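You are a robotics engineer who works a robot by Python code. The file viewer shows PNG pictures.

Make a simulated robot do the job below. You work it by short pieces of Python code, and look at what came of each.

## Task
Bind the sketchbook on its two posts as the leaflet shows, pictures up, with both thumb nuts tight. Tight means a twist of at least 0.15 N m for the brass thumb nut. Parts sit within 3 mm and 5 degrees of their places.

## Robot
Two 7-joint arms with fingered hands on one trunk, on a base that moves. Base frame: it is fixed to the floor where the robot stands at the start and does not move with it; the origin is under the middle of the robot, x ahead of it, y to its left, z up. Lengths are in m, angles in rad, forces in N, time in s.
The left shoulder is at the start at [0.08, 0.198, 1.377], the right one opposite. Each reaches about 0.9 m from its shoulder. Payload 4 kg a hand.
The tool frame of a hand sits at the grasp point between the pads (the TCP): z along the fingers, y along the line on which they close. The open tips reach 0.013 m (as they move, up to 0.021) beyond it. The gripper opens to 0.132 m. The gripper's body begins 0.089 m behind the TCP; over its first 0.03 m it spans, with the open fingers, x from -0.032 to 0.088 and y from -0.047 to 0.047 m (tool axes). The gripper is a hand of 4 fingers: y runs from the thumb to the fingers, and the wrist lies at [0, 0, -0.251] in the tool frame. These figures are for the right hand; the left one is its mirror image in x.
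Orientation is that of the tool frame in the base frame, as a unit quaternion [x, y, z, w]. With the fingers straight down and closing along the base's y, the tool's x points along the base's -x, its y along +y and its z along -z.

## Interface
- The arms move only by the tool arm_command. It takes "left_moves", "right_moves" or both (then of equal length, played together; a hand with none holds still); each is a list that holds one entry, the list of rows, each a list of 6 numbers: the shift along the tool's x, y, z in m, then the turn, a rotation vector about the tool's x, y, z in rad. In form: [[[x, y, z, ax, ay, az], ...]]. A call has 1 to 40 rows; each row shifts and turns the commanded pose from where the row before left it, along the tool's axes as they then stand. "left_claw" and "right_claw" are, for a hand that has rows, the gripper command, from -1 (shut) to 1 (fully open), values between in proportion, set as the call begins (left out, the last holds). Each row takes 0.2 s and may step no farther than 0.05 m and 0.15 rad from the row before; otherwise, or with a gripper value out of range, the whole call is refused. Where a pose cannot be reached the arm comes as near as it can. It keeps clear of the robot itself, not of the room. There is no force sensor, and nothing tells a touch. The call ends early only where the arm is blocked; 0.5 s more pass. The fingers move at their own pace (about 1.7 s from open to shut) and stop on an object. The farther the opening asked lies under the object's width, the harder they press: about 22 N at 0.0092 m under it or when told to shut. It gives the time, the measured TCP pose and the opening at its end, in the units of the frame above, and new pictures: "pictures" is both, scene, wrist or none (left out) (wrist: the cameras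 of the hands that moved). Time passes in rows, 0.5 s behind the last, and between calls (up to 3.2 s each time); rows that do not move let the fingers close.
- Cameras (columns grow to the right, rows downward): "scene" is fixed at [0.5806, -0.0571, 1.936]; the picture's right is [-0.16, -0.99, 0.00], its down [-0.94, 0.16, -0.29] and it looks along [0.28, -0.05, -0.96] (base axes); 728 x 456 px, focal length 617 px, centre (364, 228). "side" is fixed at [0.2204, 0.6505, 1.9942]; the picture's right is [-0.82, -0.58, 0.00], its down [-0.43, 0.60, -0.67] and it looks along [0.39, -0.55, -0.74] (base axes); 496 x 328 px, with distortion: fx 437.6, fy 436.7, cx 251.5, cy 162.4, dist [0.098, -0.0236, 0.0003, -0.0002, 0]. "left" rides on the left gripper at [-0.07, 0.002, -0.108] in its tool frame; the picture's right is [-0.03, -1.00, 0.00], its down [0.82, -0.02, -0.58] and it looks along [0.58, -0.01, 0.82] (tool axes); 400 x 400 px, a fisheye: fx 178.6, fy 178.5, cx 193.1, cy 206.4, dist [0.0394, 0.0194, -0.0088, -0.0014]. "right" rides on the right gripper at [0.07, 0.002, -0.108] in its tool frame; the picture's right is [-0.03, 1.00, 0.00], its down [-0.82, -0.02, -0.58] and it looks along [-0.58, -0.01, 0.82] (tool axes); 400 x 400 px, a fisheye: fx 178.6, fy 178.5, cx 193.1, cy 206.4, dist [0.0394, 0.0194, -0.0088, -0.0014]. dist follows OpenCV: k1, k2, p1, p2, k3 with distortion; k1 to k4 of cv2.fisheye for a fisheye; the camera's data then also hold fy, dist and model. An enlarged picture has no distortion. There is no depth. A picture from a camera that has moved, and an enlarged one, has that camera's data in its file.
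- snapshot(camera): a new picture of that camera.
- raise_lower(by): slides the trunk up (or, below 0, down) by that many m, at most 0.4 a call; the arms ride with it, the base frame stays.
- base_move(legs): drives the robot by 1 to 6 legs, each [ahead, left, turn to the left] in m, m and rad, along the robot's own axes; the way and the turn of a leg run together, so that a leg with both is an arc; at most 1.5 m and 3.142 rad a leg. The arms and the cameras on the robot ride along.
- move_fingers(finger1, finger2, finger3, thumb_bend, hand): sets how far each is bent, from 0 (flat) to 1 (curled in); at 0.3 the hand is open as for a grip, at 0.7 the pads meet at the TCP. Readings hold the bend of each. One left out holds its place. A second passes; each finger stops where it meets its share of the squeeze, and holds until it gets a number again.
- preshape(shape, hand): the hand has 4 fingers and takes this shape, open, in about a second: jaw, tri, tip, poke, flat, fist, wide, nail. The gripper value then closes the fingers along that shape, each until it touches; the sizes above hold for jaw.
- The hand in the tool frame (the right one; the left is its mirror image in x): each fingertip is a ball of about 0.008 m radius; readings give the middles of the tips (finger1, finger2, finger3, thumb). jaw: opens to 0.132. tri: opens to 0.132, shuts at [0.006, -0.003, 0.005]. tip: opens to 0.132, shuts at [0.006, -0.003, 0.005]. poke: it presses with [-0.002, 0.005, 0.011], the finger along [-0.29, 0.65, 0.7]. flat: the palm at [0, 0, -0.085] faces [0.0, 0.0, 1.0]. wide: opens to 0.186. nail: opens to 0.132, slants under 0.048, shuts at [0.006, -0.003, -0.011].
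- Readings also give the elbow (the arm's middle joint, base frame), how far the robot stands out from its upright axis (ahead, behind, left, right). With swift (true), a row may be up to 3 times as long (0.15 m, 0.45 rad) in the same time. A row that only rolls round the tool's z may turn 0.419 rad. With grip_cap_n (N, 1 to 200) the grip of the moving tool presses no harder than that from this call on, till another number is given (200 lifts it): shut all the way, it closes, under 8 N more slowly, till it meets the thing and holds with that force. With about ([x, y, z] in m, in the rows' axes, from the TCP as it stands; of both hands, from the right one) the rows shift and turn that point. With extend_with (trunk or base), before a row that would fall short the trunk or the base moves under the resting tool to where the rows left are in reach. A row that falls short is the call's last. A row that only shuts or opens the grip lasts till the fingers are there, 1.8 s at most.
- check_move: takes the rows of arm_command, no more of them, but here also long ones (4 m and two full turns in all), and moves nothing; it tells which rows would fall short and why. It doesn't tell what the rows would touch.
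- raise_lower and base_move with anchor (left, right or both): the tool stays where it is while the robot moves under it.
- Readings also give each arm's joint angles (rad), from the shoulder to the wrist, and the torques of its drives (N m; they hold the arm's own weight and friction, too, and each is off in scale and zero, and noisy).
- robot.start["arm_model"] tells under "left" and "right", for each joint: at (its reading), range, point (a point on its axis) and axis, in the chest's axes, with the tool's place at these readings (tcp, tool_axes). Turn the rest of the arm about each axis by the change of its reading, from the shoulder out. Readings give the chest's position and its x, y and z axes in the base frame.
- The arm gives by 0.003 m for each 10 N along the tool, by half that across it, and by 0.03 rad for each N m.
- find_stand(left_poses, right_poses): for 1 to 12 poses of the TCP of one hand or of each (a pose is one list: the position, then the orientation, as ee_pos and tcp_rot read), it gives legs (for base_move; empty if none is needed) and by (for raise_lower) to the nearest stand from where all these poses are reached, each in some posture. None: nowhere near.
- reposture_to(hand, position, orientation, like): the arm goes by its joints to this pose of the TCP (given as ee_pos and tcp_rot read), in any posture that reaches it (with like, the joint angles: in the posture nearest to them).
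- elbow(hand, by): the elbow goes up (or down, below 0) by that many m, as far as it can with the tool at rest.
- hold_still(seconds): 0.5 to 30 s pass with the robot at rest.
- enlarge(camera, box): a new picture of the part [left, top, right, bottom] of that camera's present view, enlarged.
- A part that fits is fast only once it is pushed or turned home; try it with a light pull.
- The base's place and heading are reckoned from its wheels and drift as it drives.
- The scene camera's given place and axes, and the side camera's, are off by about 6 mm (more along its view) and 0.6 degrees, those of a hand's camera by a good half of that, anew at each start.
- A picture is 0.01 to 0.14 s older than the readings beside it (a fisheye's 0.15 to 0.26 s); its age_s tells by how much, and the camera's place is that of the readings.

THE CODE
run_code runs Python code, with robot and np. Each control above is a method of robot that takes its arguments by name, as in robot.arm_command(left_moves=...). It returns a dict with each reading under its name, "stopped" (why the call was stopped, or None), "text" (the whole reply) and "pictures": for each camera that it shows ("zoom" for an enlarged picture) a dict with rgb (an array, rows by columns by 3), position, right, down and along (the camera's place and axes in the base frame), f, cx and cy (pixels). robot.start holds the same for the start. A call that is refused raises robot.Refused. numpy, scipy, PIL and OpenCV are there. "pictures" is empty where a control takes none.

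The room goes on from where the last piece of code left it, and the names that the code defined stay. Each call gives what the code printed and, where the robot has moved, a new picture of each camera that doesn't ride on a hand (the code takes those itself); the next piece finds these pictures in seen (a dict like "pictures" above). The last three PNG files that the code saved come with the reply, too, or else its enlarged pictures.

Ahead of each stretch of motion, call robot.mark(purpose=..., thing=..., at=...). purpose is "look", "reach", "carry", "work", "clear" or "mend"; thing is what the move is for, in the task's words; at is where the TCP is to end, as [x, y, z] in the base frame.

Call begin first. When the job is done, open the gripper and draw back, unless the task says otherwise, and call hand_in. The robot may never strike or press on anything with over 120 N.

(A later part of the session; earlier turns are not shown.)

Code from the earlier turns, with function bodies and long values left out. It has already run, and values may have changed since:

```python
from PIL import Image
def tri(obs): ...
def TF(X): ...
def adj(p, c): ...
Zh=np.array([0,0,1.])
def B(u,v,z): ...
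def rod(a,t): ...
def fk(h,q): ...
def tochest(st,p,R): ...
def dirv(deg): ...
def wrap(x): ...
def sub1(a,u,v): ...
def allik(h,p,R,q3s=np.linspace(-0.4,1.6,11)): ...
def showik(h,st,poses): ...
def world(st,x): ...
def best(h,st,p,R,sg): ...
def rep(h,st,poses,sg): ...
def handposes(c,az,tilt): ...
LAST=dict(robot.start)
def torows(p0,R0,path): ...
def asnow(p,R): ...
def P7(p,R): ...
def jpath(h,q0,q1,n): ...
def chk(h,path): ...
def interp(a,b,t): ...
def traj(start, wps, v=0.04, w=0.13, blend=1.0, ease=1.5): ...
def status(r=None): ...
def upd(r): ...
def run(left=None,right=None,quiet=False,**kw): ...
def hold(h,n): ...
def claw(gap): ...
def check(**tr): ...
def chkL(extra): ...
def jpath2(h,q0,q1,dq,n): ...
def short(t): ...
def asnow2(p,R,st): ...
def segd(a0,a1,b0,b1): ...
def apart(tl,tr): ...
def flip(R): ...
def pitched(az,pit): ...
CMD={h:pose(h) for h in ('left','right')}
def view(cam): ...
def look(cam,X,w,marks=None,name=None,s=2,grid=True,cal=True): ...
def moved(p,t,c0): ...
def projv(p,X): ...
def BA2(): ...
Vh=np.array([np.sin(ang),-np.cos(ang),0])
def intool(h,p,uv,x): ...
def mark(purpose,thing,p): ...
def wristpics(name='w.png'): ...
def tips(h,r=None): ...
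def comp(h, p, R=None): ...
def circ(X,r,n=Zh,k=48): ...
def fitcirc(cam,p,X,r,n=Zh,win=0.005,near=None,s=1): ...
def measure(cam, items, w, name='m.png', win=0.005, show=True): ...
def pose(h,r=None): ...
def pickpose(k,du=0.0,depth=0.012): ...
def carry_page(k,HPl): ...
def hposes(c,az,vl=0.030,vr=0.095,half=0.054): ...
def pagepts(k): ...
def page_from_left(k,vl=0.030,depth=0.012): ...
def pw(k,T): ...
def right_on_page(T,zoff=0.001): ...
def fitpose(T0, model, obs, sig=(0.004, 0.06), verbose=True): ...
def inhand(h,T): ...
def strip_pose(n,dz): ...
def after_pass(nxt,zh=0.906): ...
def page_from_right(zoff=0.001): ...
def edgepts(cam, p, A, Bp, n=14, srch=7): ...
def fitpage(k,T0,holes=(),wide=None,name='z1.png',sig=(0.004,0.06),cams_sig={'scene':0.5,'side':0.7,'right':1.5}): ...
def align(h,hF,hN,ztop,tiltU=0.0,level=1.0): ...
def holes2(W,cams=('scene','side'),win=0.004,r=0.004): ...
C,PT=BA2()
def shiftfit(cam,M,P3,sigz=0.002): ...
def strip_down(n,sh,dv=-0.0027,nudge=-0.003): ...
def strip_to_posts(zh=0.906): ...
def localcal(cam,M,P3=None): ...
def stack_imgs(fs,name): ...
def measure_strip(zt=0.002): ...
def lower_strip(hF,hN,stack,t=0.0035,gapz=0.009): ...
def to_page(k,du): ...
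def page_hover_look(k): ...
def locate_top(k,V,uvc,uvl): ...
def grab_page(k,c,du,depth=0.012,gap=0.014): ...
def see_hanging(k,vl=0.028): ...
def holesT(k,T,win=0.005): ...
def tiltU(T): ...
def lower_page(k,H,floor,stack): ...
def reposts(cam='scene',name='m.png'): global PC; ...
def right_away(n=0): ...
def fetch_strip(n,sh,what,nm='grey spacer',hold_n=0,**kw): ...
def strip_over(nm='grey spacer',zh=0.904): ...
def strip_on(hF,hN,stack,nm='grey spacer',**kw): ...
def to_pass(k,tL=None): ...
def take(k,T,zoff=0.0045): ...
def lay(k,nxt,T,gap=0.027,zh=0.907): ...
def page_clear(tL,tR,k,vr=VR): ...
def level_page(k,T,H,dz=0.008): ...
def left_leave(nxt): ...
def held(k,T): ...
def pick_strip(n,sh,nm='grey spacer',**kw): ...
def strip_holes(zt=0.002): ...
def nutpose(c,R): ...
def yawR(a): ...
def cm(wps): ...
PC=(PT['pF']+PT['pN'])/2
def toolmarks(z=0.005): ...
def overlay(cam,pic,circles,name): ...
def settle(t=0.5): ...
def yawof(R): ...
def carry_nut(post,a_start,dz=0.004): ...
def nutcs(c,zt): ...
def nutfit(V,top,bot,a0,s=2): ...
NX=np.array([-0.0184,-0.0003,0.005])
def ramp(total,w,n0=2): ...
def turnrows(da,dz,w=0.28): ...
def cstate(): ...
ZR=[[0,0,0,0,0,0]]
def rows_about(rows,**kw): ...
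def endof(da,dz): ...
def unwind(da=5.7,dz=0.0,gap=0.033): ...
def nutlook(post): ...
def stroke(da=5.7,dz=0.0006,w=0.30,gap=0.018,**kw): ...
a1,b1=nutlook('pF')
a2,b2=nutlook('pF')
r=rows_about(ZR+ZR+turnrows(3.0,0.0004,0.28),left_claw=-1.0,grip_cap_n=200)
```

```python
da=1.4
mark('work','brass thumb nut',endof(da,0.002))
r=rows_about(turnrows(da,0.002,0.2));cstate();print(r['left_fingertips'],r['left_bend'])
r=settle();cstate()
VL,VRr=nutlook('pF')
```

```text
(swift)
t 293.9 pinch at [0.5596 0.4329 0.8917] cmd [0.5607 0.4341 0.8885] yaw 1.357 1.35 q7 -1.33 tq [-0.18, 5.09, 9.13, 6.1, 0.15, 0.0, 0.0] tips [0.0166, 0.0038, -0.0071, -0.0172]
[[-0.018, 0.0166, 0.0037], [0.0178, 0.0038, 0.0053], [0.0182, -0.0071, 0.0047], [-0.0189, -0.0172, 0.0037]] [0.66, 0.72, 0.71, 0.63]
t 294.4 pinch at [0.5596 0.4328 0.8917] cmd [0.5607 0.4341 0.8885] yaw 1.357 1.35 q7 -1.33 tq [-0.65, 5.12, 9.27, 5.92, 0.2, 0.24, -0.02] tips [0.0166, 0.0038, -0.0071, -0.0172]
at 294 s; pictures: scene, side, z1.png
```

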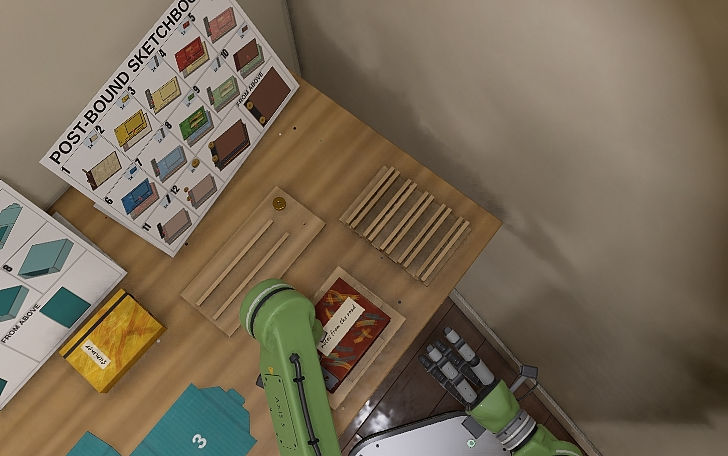

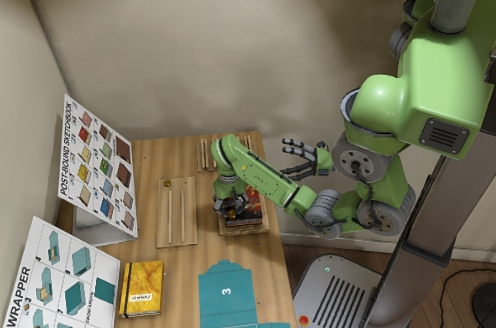

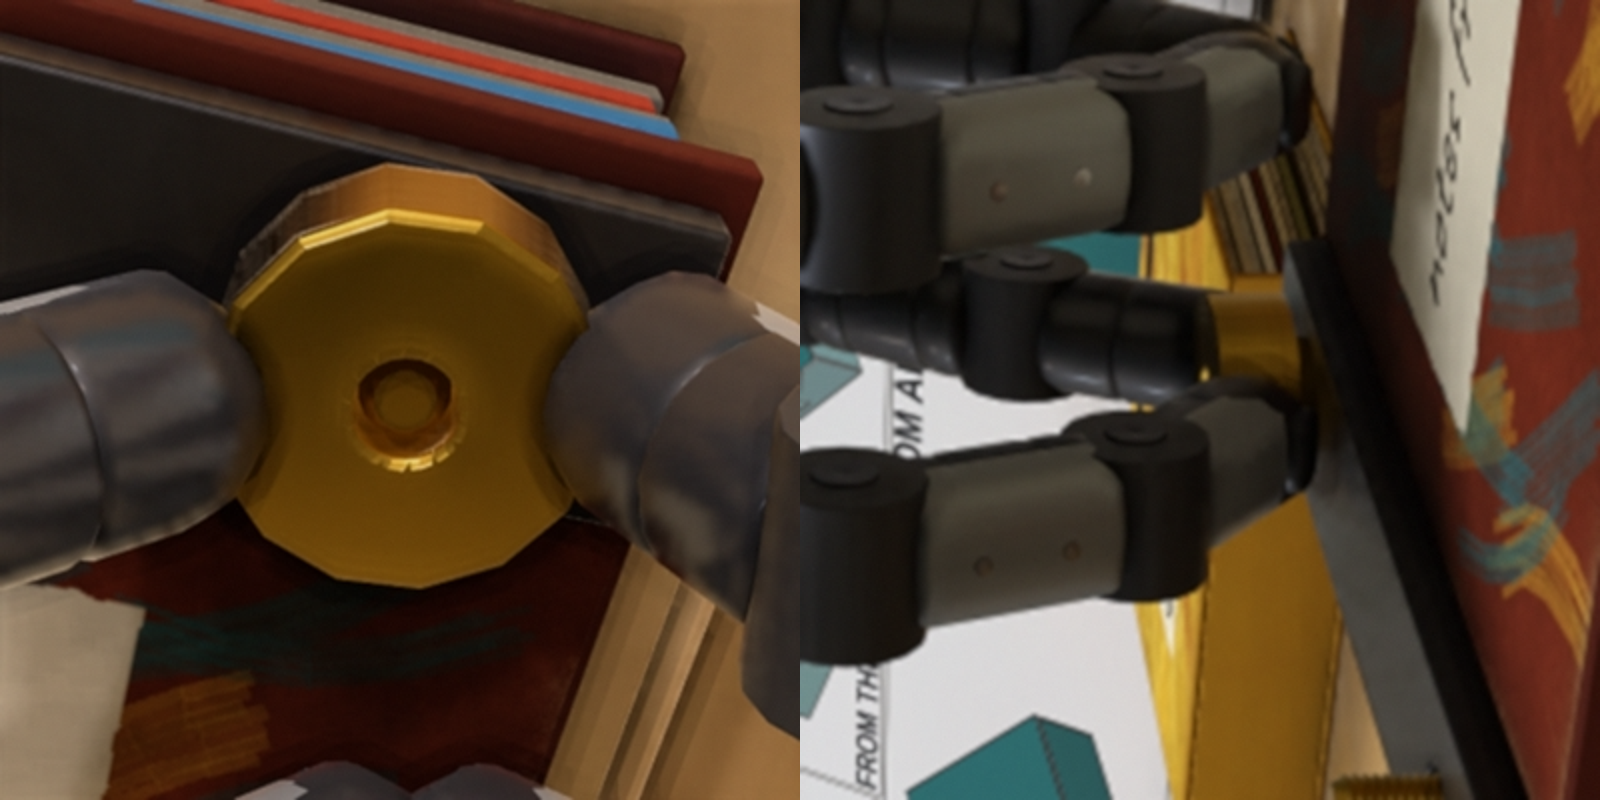

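```python
da=1.3
mark('work','brass thumb nut',endof(da,0.0))
r=rows_about(turnrows(da,0.0,0.2));cstate();print(r['left_fingertips'],r['left_bend'])
r=settle();cstate()
VL,VRr=nutlook('pF')
```

```text
(swift)
t 296.9 pinch at [0.5618 0.4336 0.8908] cmd [0.5607 0.4341 0.8885] yaw 2.649 2.65 q7 -2.485 tq [0.65, 4.09, 9.24, 5.54, -0.27, -0.26, -0.29] tips [0.0166, 0.0038, -0.0071, -0.0172]
[[-0.018, 0.0166, 0.0037], [0.0178, 0.0038, 0.0053], [0.0182, -0.0071, 0.0047], [-0.0189, -0.0172, 0.0037]] [0.66, 0.72, 0.71, 0.63]
t 297.4 pinch at [0.5619 0.4335 0.8908] cmd [0.5607 0.4341 0.8885] yaw 2.646 2.65 q7 -2.482 tq [0.01, 4.77, 8.9, 5.72, -0.44, -0.52, -0.22] tips [0.0166, 0.0038, -0.0071, -0.0172]
at 297 s; pictures: scene, side, z1.png
```

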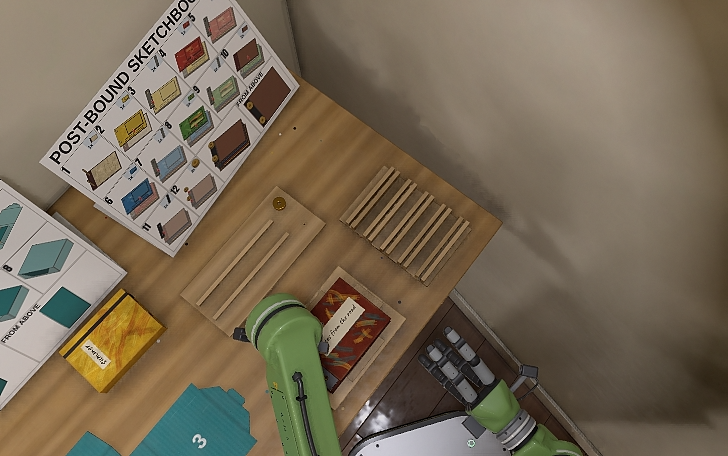

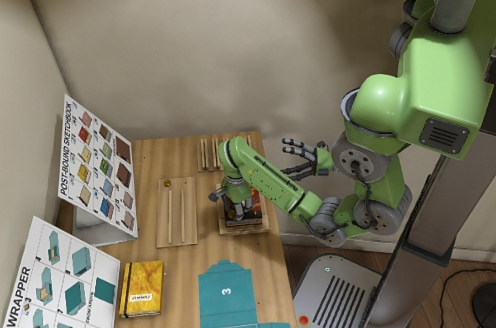

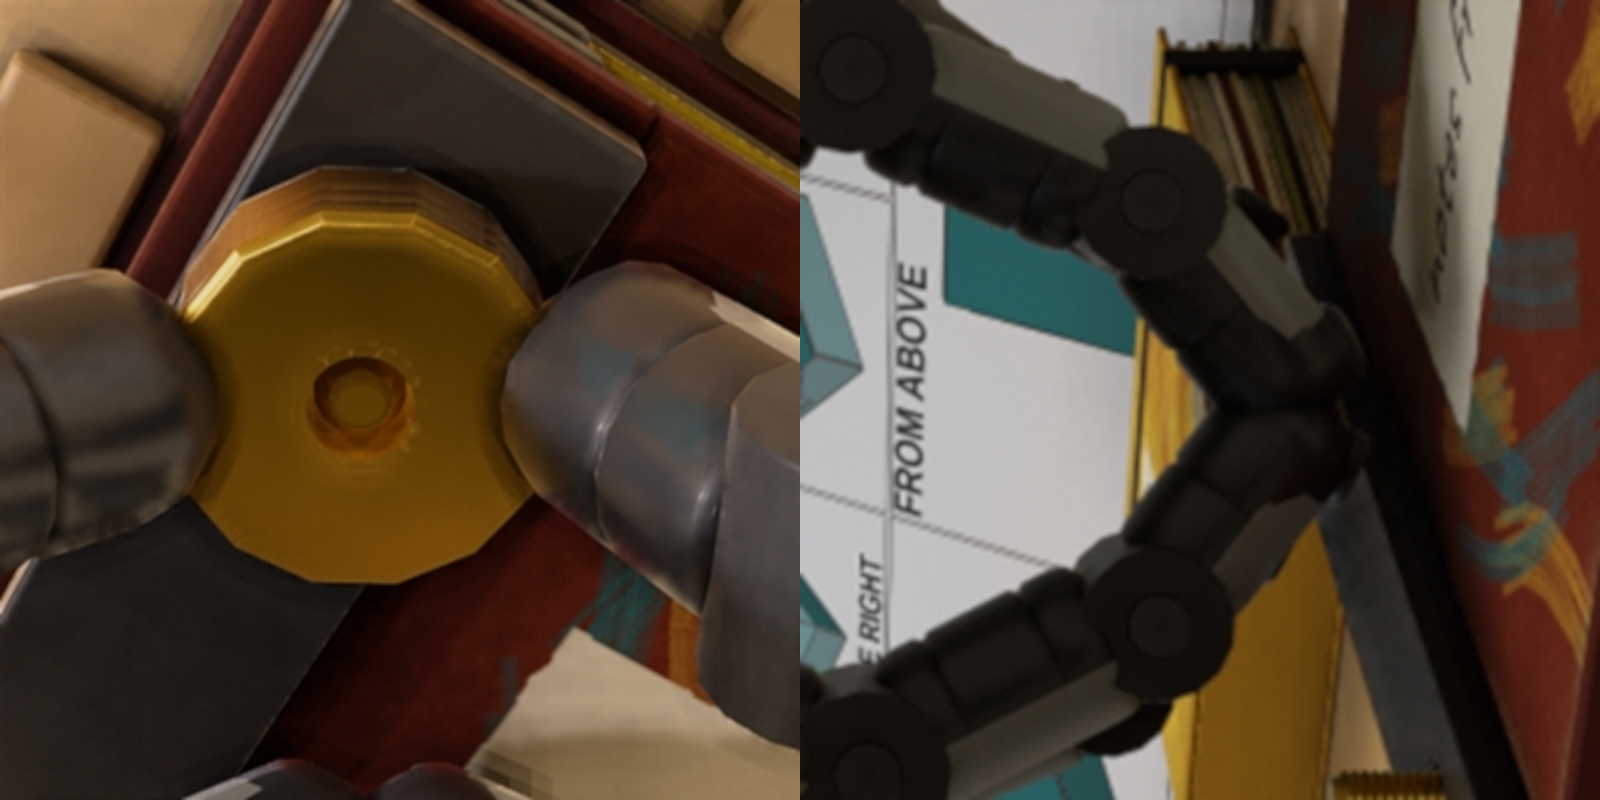

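```python
def avgtq(n=6):
    t=np.array([settle()['left_joint torques'] for i in range(n)]);print('tq mean',t.mean(0).round(3),'sd',t.std(0).round(3));return t.mean(0)
tq=avgtq(8)
```

```text
tq mean [ 0.325  4.581  8.346  5.991 -0.4   -0.499 -0.25 ] sd [0.286 0.185 0.205 0.274 0.107 0.04  0.03 ]
at 301 s; pictures: scene, side
```

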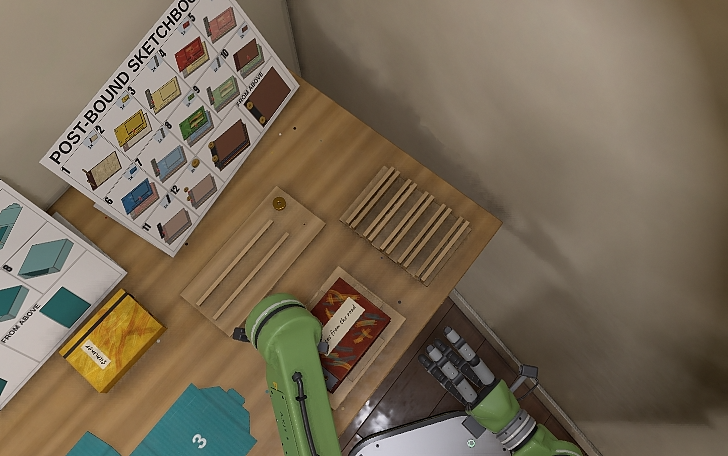

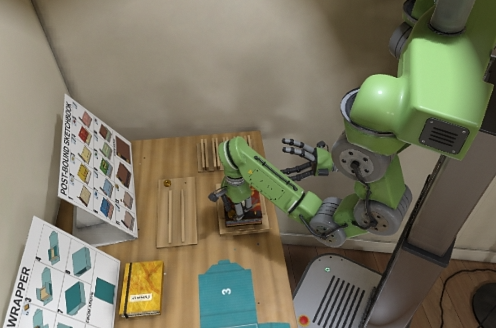

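```python
def twist(tq,base=(-0.07,-0.03,-0.02),Fz=-3.0):
    p,R,ps,ax=fk('left',np.array(LAST['left_joint angles']));c=p+R@NX
    J=np.array([np.r_[np.cross(ax[i],c-ps[i]),ax[i]] for i in(4,5,6)])   # wrench the hand puts on the nut
    d=np.array(tq[4:])-base-J[:,2]*Fz
    x=np.linalg.solve(J[:,[0,1,5]],d);print('side force N',x[:2].round(1),'clockwise twist N m',round(-x[2],3));return -x[2]
twist(tq);twist(tq,Fz=0);twist(tq,Fz=-8);
```

```text
side force N [0.1 2. ] clockwise twist N m 0.245
side force N [0.  1.8] clockwise twist N m 0.245
side force N [0.3 2.3] clockwise twist N m 0.245
at 301 s; pictures: none, as the robot has not moved
```

```python
def regrip_low(a_to,zball=0.8885):
    a=yawof(CMD['left'][1]);da=a_to-a
    if da>0: da-=2*np.pi
    zm=(pose('left')[0]+pose('left')[1]@NX)[2]
    rows=turnrows(da,0.0,0.40);n=len(rows)
    rows[0][2]=-0.0008;rows[1][2]=-0.0007
    down=zm+0.0015-zball
    rows[-1][2]=down*0.3;rows+=[[0,0,down*0.4,0,0,0],[0,0,down*0.3,0,0,0]]
    mark('reach','brass thumb nut',endof(da,down-0.0015))
    r=rows_about(ZR+rows,left_claw=claw(0.033));r=settle();cstate();return r
r=regrip_low(-0.25)
VL,VRr=nutlook('pF');tq_free=avgtq(4)
```

```text
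(swift)
t 305.8 pinch at [0.5589 0.4335 0.889 ] cmd [0.5607 0.4341 0.8862] yaw -0.244 -0.25 q7 0.087 tq [-0.3, 5.86, 10.89, 6.41, -0.02, 0.02, 0.01] tips [0.0254, 0.0234, -0.0253, -0.0237]
tq mean [ 0.18   5.642 10.288  6.415 -0.078 -0.003  0.025] sd [0.147 0.205 0.178 0.26  0.015 0.02  0.038]
at 308 s; pictures: scene, side, z1.png
```

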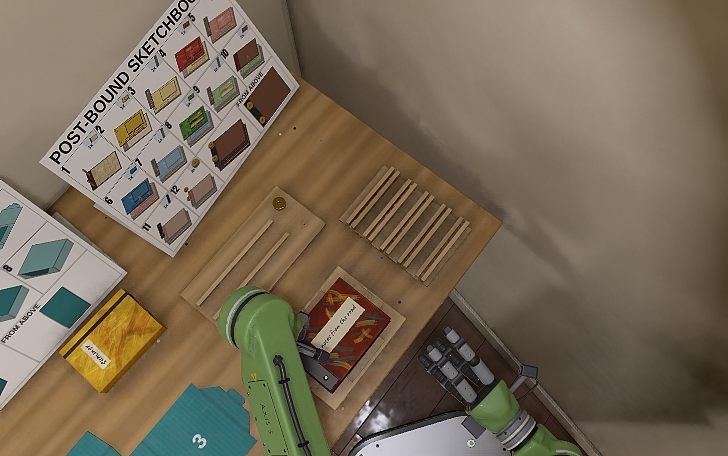

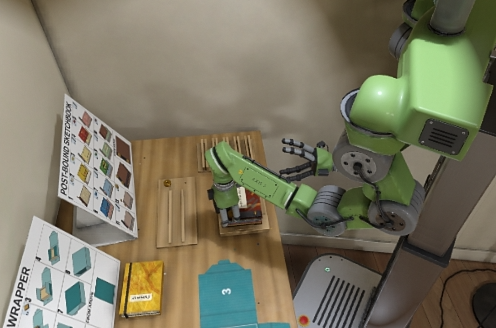

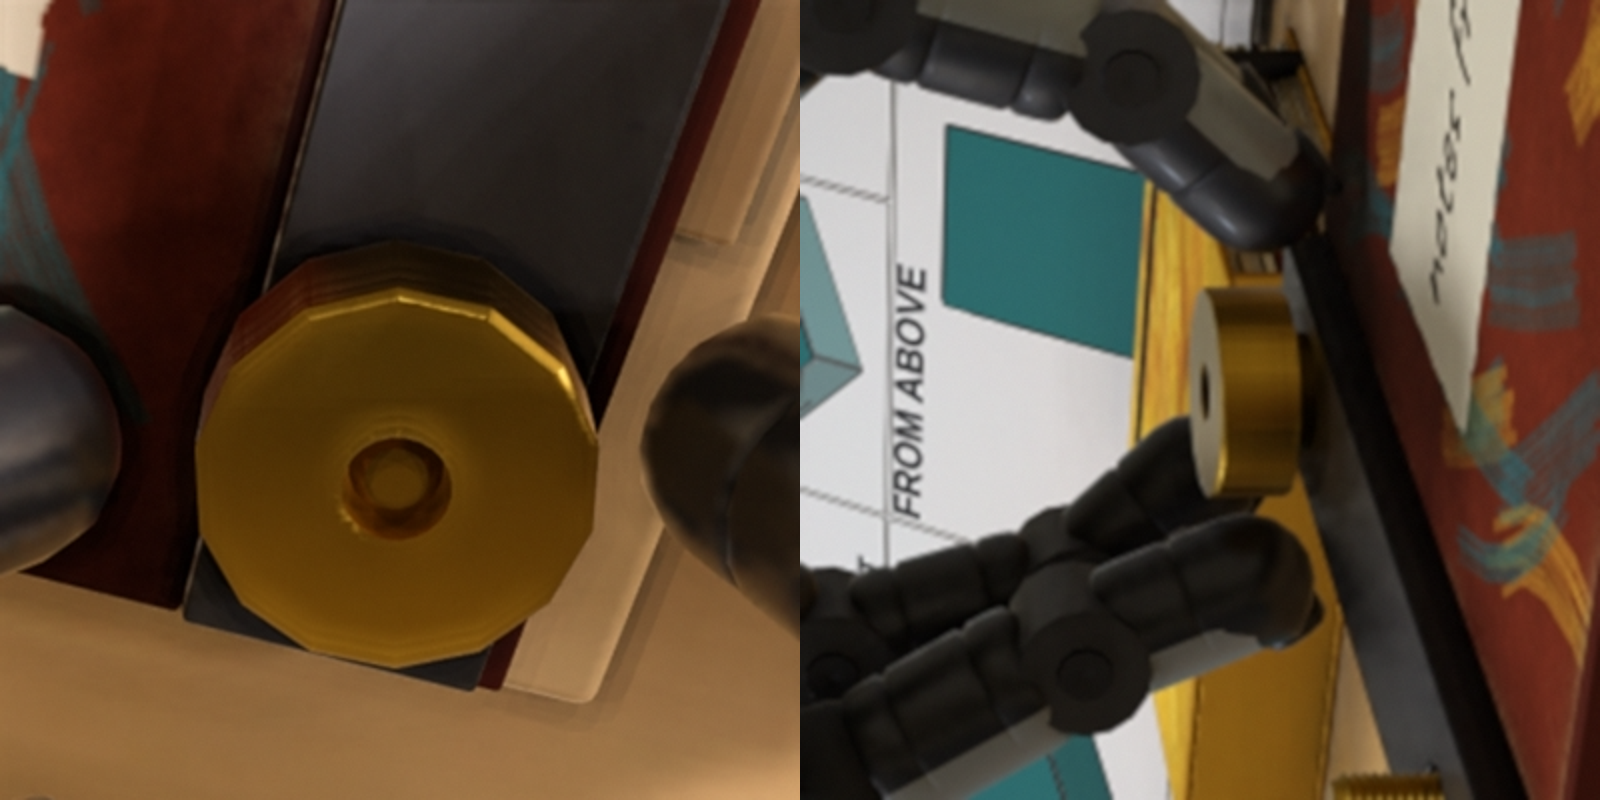

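```python
mark('work','brass thumb nut',endof(0.25,0))
r=rows_about([[0.0007,-0.0008,0,0,0,0]]+ZR*4+turnrows(0.25,0,0.07),left_claw=-1.0,grip_cap_n=200);cstate();print(r['left_fingertips'])
tq=avgtq(4);twist(tq,base=(tq_free[4],tq_free[5],-0.02),Fz=0)
VL,VRr=nutlook('pF')
```

```text
t 310.3 pinch at [0.5616 0.4323 0.8885] cmd [0.5612 0.4331 0.8862] yaw -0.005 -0.0 q7 -0.14 tq [-0.19, 6.17, 11.57, 7.05, 0.04, -0.13, -0.07] tips [0.0178, 0.0052, -0.005, -0.0159]
[[-0.0176, 0.0178, 0.0038], [0.0173, 0.0052, 0.0039], [0.0177, -0.005, 0.0038], [-0.0185, -0.0159, 0.0044]]
tq mean [-0.198  6.22  11.092  7.2   -0.025 -0.143 -0.07 ] sd [0.201 0.232 0.25  0.216 0.015 0.03  0.049]
side force N [-0.9 -0.2] clockwise twist N m 0.043
at 312 s; pictures: scene, side, z1.png
```

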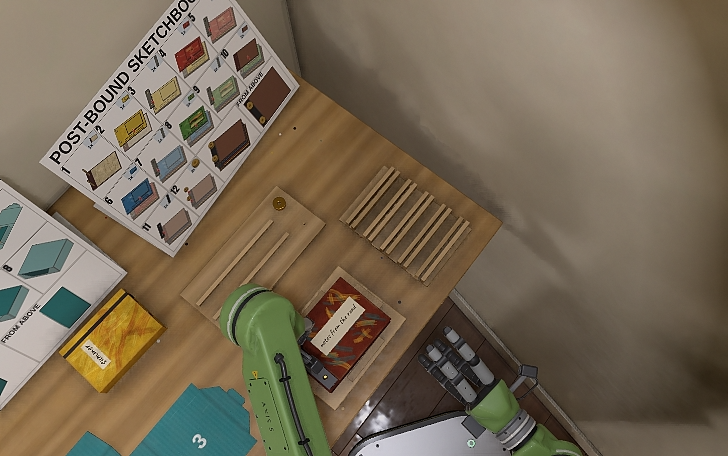

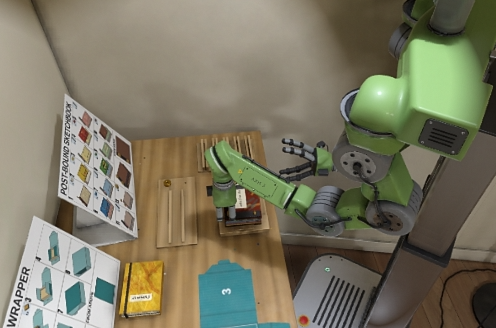

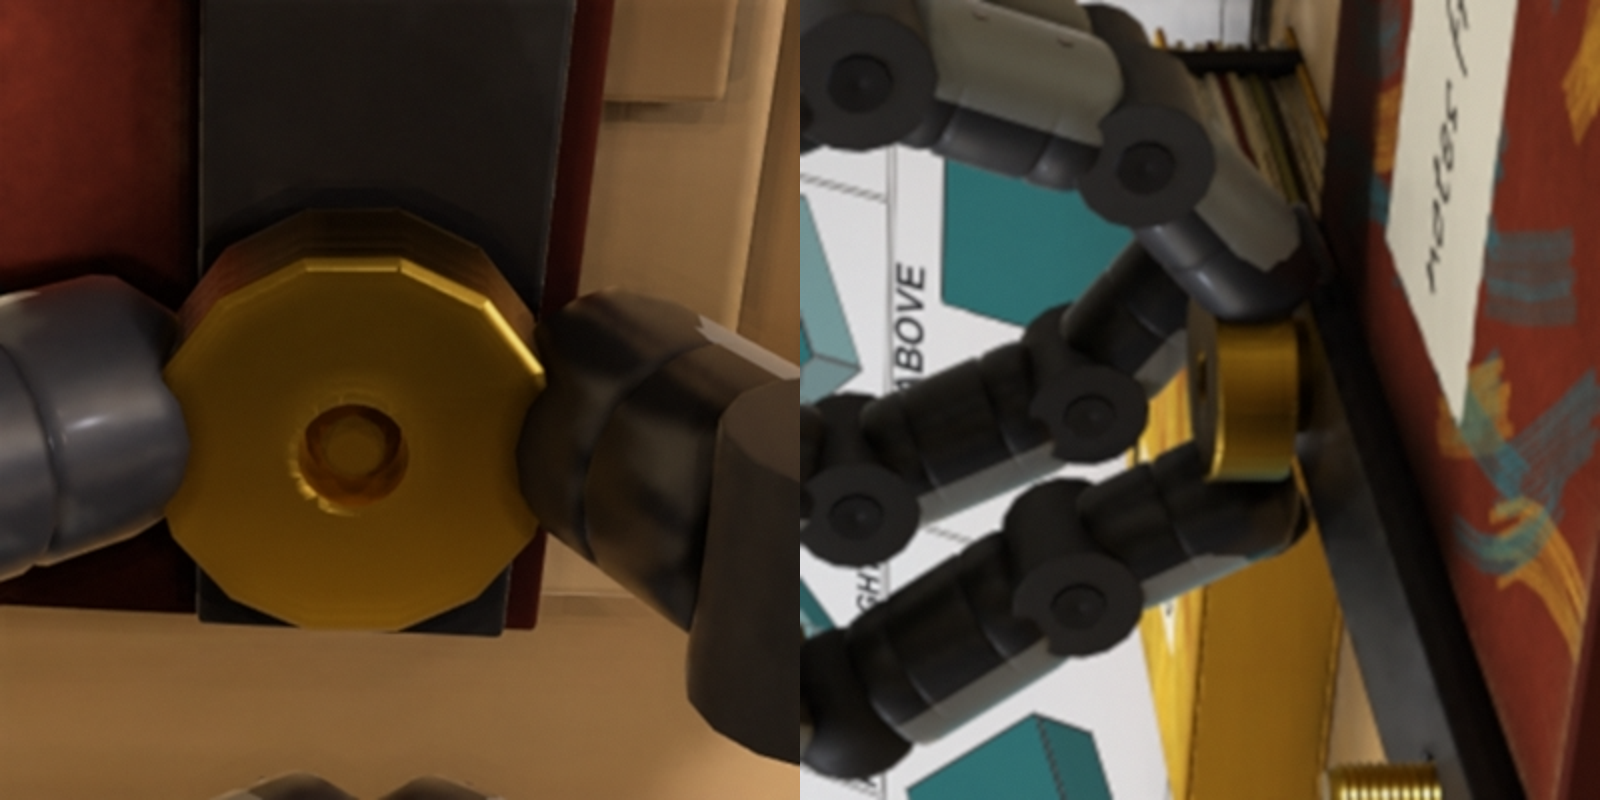

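```python
mark('work','brass thumb nut',endof(0.15,0))
r=rows_about(turnrows(0.15,0,0.06));cstate();print(r['left_fingertips'])
tq=avgtq(4);twist(tq,base=(tq_free[4],tq_free[5],-0.02),Fz=0)
VL,VRr=nutlook('pF')
```

```text
t 313.6 pinch at [0.5616 0.4312 0.8886] cmd [0.5612 0.4331 0.8862] yaw 0.145 0.15 q7 -0.272 tq [-0.42, 6.06, 10.25, 7.35, -0.15, -0.29, -0.17] tips [0.0178, 0.0052, -0.005, -0.0152]
[[-0.0176, 0.0178, 0.0038], [0.0173, 0.0052, 0.0039], [0.0177, -0.005, 0.0038], [-0.0191, -0.0152, 0.0042]]
tq mean [ 0.052  5.655 10.885  7.01  -0.182 -0.415 -0.19 ] sd [0.131 0.164 0.306 0.227 0.033 0.052 0.024]
side force N [-1.6  0.6] clockwise twist N m 0.148
at 316 s; pictures: scene, side, z1.png
```

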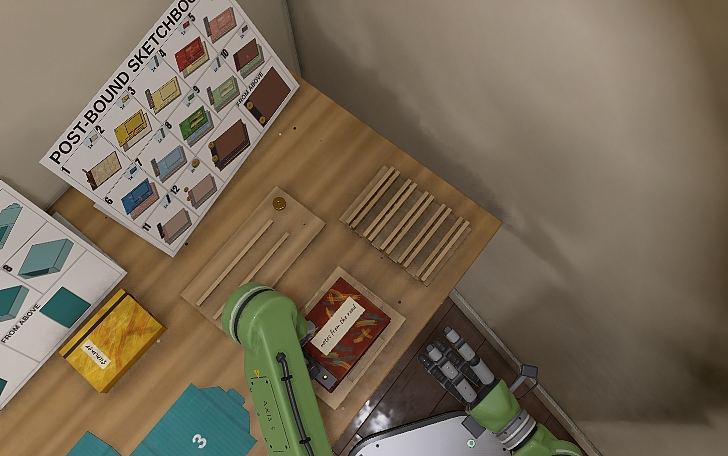

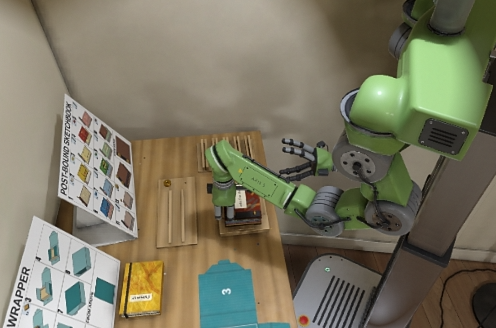

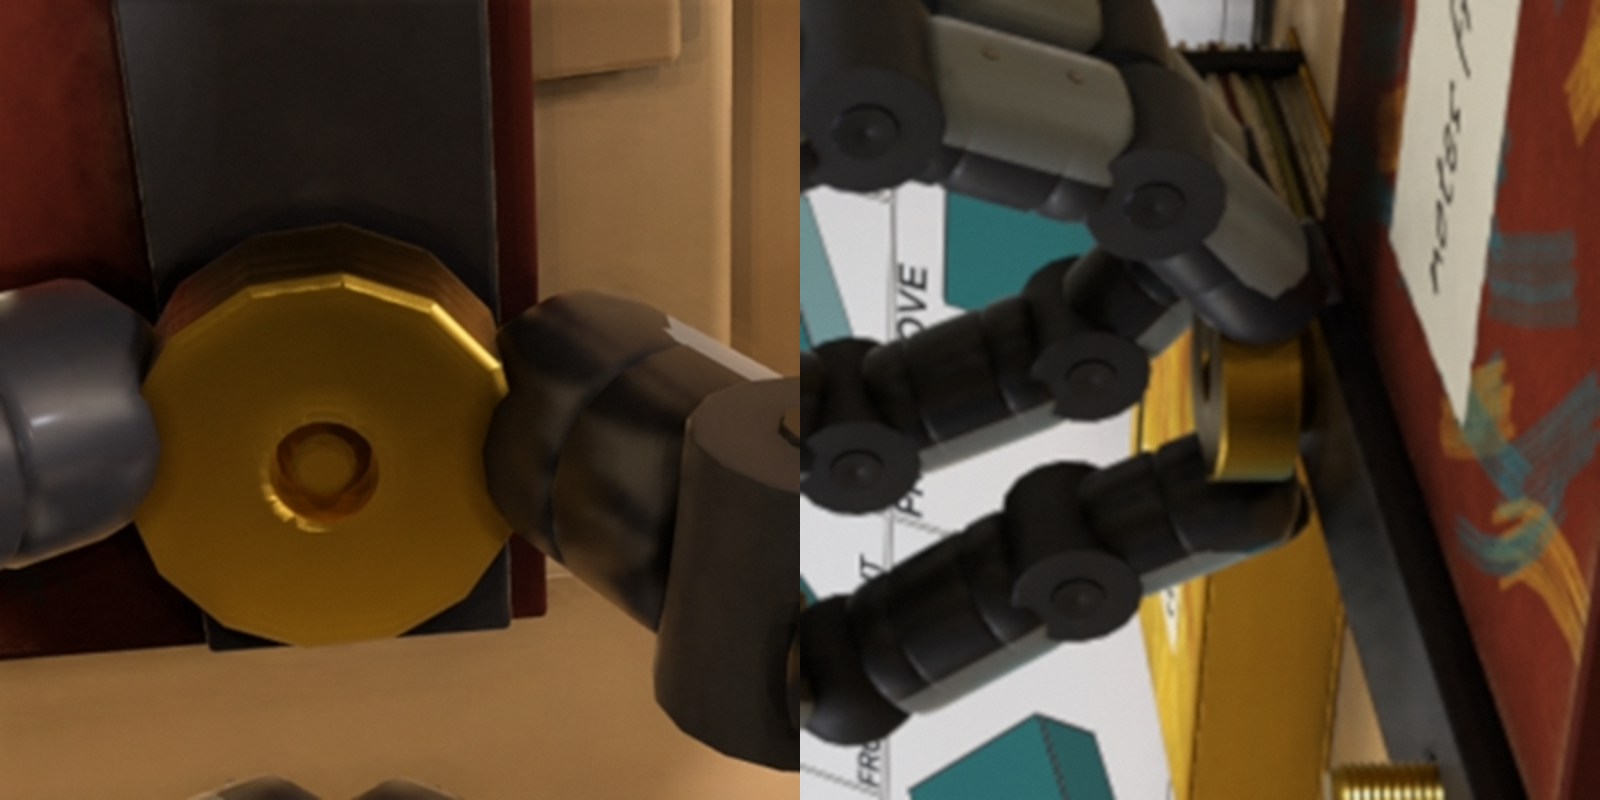

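```python
mark('work','brass thumb nut',endof(0.2,0))
r=rows_about(turnrows(0.2,0,0.07));cstate();print(r['left_fingertips'])
tq=avgtq(4);twist(tq,base=(tq_free[4],tq_free[5],-0.02),Fz=0)
VL,VRr=nutlook('pF')
```

```text
t 317.1 pinch at [0.5595 0.4305 0.8926] cmd [0.5612 0.4331 0.8862] yaw 0.357 0.35 q7 -0.457 tq [1.01, 6.62, 10.67, 5.76, -0.89, 0.2, 0.04] tips [0.0016, 0.0045, -0.0014, -0.0037]
[[-0.0185, 0.0016, -0.0007], [0.0176, 0.0045, 0.0038], [0.0184, -0.0014, 0.0019], [-0.0181, -0.0037, -0.0003]]
tq mean [ 0.598  7.245  9.108  5.58  -0.465  1.33   0.053] sd [0.178 0.057 0.21  0.21  0.088 0.221 0.039]
side force N [10.9  1.7] clockwise twist N m -0.053
at 319 s; pictures: scene, side, z1.png
```

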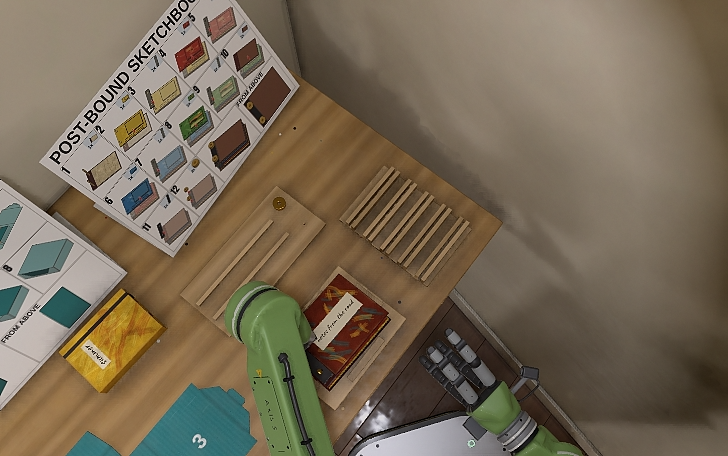

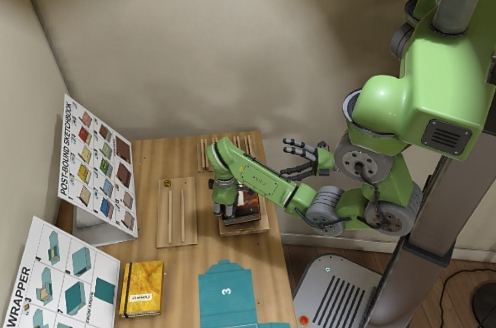

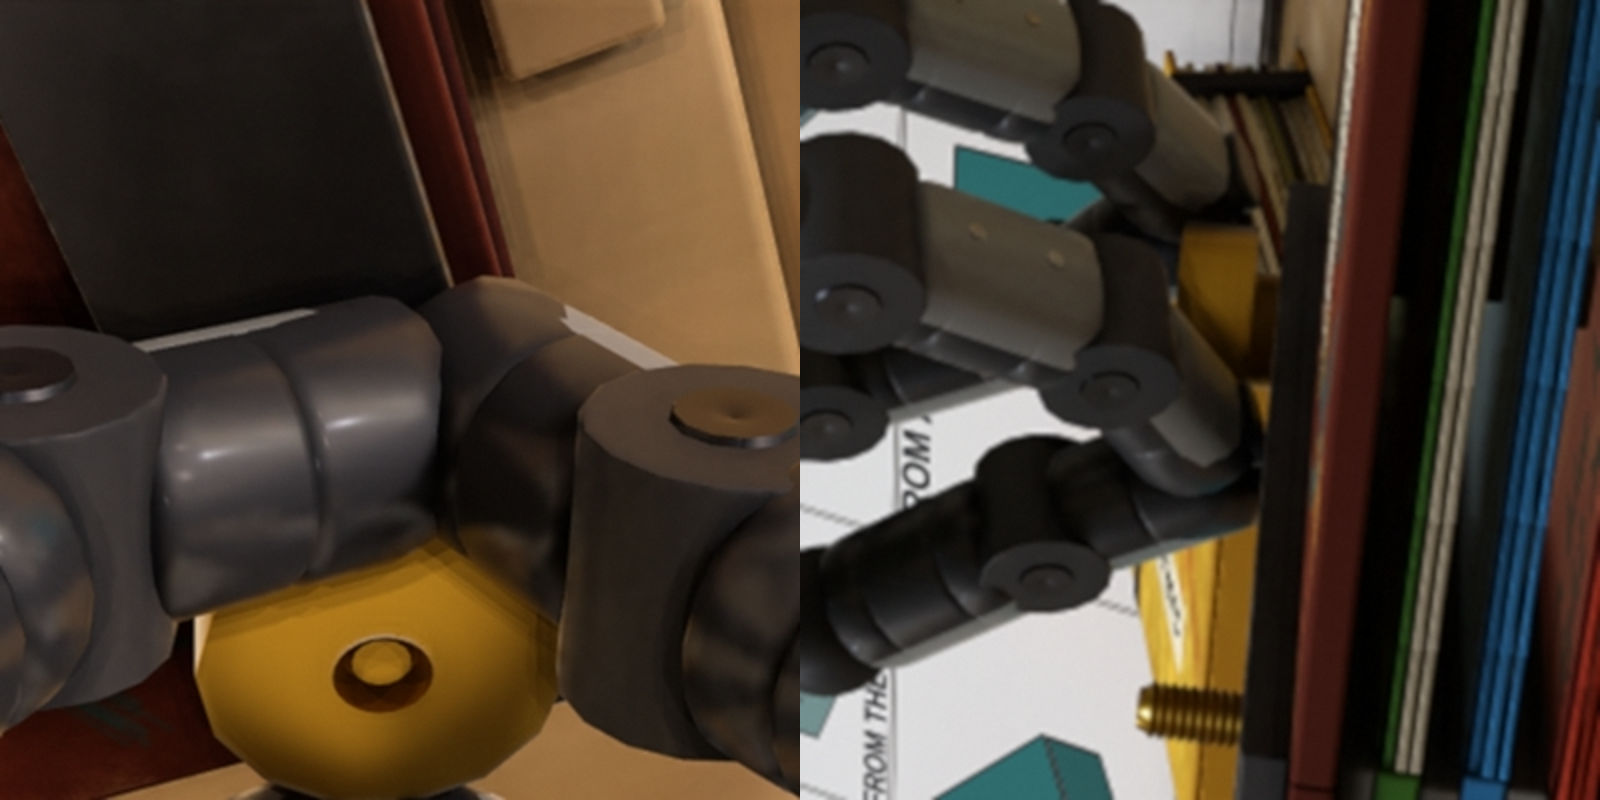

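```python
status();print(LAST['left_fingertips'],LAST['left_bend'])
look('side',PC+B(0,0.02,-0.01),90,{n:PT[n] for n in('pF','pN')},'z3.png')
look('right',PC+B(0,0.05,-0.02),140,None,'z2.png')
a_=look('left',toolmarks()['mid'],220,None);b_=look('scene',PC+B(0,0.06,-0.02),170,None,s=1)
im=Image.new('RGB',(800+728,800));im.paste(a_['im'],(0,0));im.paste(b_['im'],(800,0));im.save('z1.png')
```

```text
left at [0.575  0.4359 0.8997] off mm [-3.4 -3.8  8.5] rot [ 0.0063 -0.0008  0.0109] gap 0.0 q [ 0.01 -0.54  1.2   1.18  0.87 -2.35 -0.45] elb [0.33 0.27 1.1 ]
right at [0.3725 0.5718 0.9513] off mm [-2.5 -3.2  1.3] rot [ 0.0021 -0.001  -0.0069] gap 0.1316 q [-0.94 -1.17  0.78  1.49  0.62  0.74  2.23] elb [-0.12  0.62  1.12]
t 319.1 chest [0.3133, -0.1907, 1.3543] stopped None
[[-0.0182, 0.0017, 0.0029], [0.0185, 0.0039, 0.0059], [0.0175, -0.0025, 0.0045], [-0.0181, -0.0061, 0.0047]] [0.73, 0.72, 0.72, 0.7]
at 319 s; pictures: z3.png, z2.png, z1.png
```

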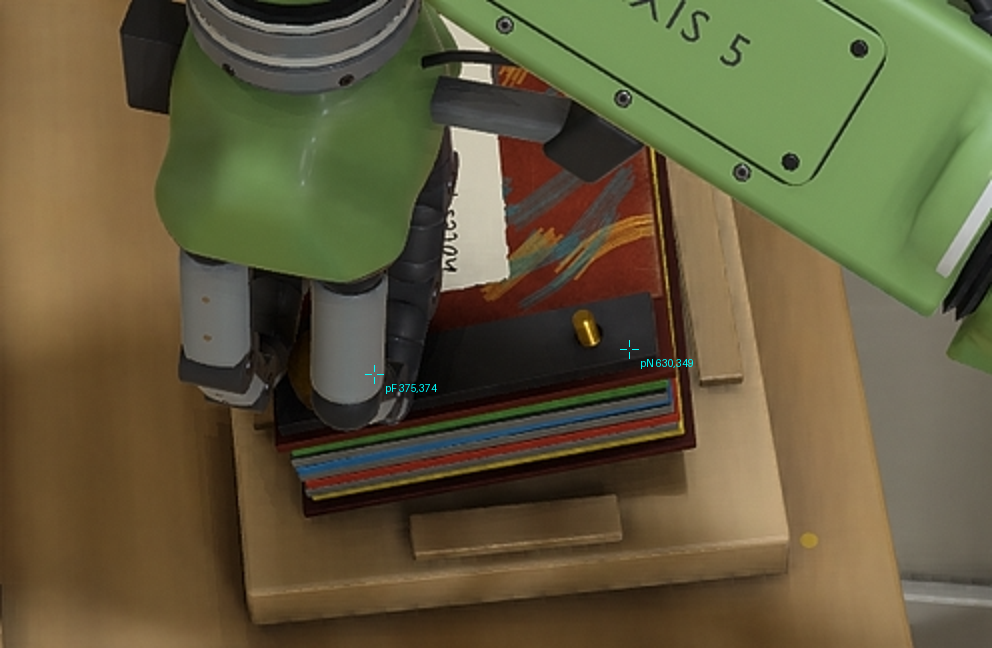

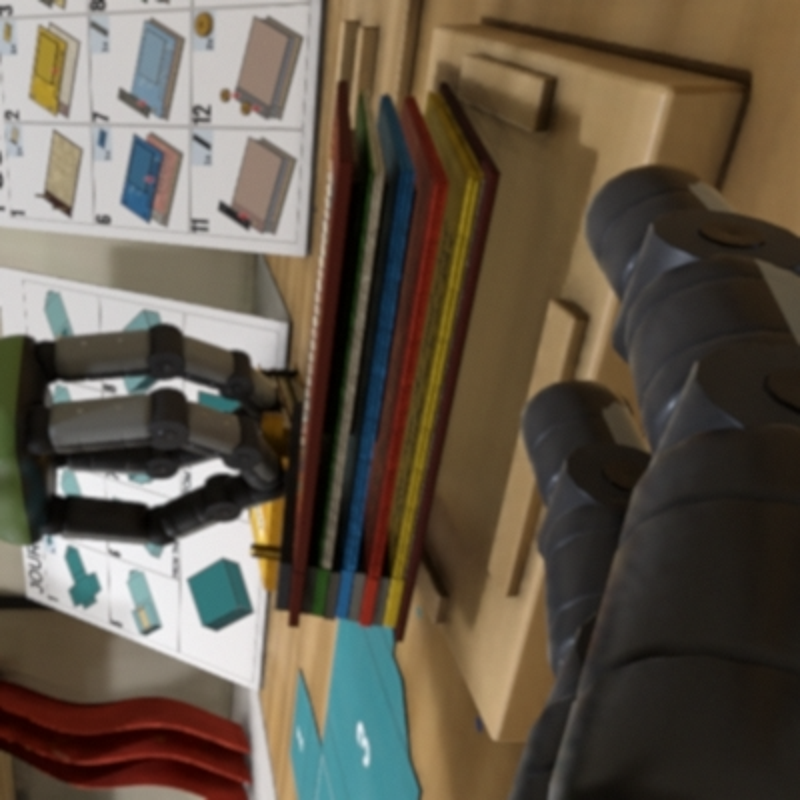

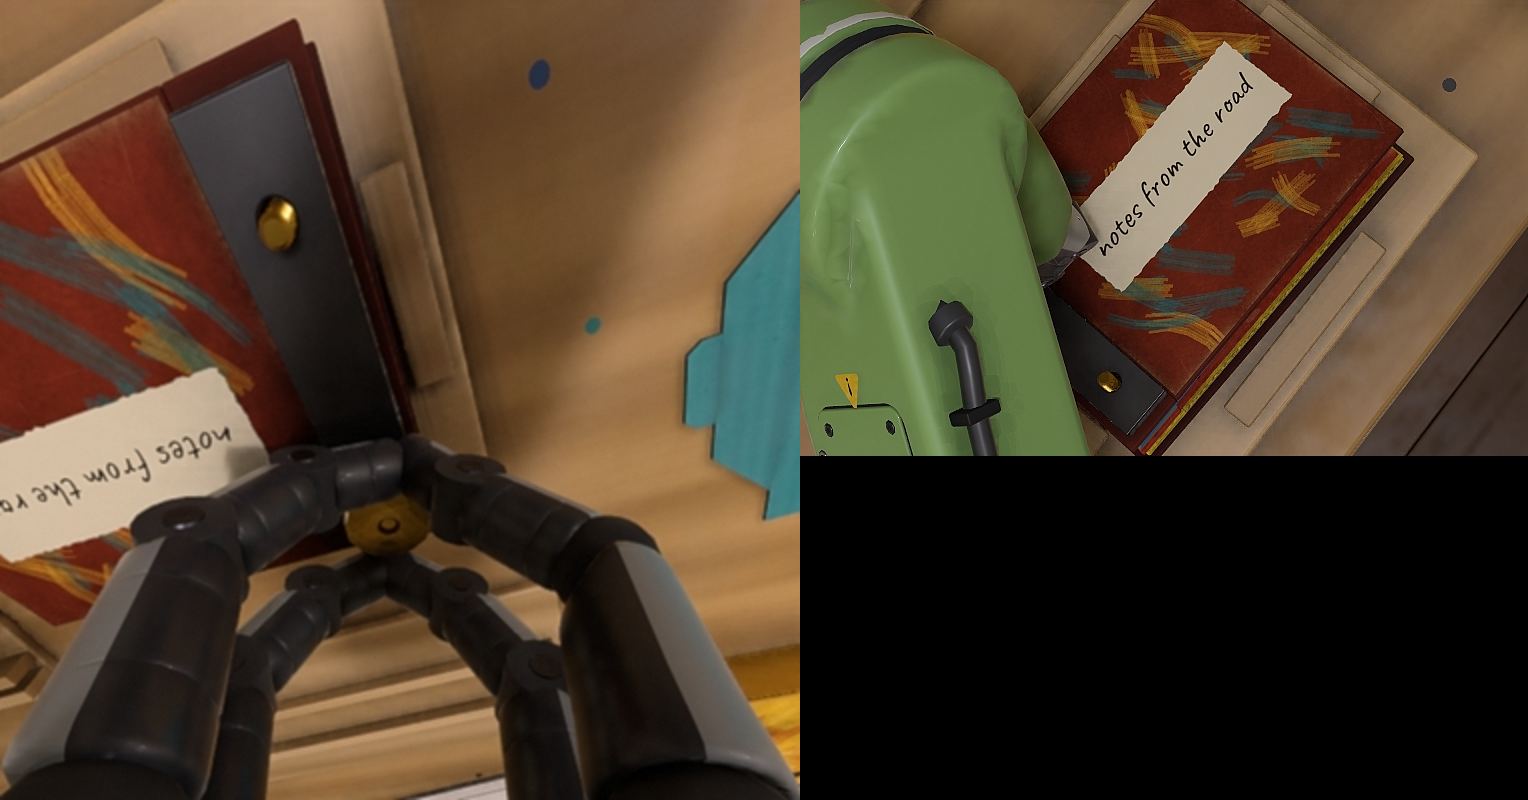

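```python
Vs=look('side',PC+B(0,0.02,-0.01),90,None);Vc=b_
X,e=tri([(adj(Vs,C['side']),np.array([583,317])/2),(adj(Vc,C['scene']),np.array([307.,380]))]);print(TF(X),e)
nn=rod(Vh,0.19)@Zh;nn=nn if TF(nn)[0]>0 else rod(Vh,-0.19)@Zh
Mx={c:measure(c,{'pN':(X,0.002,nn)},30,'m_%s.png'%c,win=0.002) for c in('scene','side')};stack_imgs(['m_scene.png','m_side.png'],'m.png')
X,e=tri([(adj(Mx[c]['pN'][0],C[c]),Mx[c]['pN'][1]) for c in Mx]);print(TF(X),e)
piv=np.array([TF(PC)[0]+0.057,0.836]);r0=TF(PT['pN'])[[0,2]]-piv;r1=TF(X)[[0,2]]-piv
print(np.linalg.norm(r0),np.linalg.norm(r1),np.degrees(np.arctan2(r1[0],r1[1])-np.arctan2(r0[0],r0[1])))
print(TF(CMD['left'][0]))
```

```text
[0.5021 0.4337 0.9082] [0.0005, 0.0005]
[0.503  0.4335 0.9095] [0.0, 0.0]
0.10833221756852342 0.10814797631153696 11.981016054756948
[0.5783 0.4397 0.8912]
at 319 s; pictures: m.png
```

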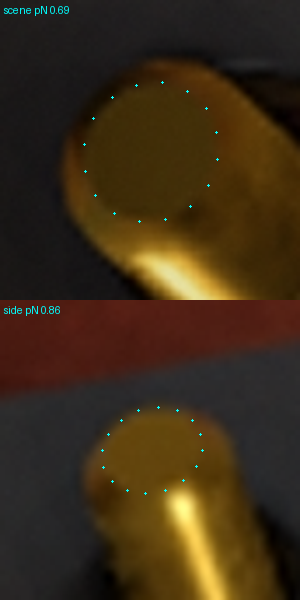

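```python
p0,R0=CMD['left']
tL=traj(CMD['left'],[(B(0.5715,0.4368,0.8950),R0,0.0018),(B(0.5615,0.4342,0.8950),R0,0.0013)],ease=2);print(len(tL))
mark('mend','sketchbook',tL[-1][0])
r=run(left=tL);r=settle();print(r['left_fingertips'],r['left_joint torques'])
look('side',PC+B(0,0.02,-0.01),90,{n:PT[n] for n in('pF','pN')},'z3.png')
look('right',PC+B(0,0.05,-0.02),140,None,'z2.png')
look('left',toolmarks()['mid'],160,None,'z1.png');
```

```text
15
left at [0.5614 0.4335 0.8984] off mm [-0.1 -0.7  3.4] rot [0.0024 0.0086 0.0031] gap 0.0 q [ 0.   -0.61  1.22  1.24  0.86 -2.34 -0.44] elb [0.31 0.25 1.1 ]
right at [0.3757 0.5731 0.9497] off mm [ 0.7 -1.9 -0.3] rot [ 0.0008 -0.0004 -0.0076] gap 0.1316 q [-0.94 -1.17  0.78  1.49  0.62  0.74  2.23] elb [-0.12  0.62  1.12]
t 322.4 chest [0.3162, -0.1892, 1.3543] stopped None
[[-0.0182, 0.0017, 0.0029], [0.0185, 0.0039, 0.0059], [0.0192, -0.0033, 0.0043], [-0.0186, -0.0051, 0.0054]] [-0.15, 4.61, 9.93, 6.48, 0.06, 0.0, -0.04]
at 323 s; pictures: scene, side, z3.png, z2.png, z1.png
```

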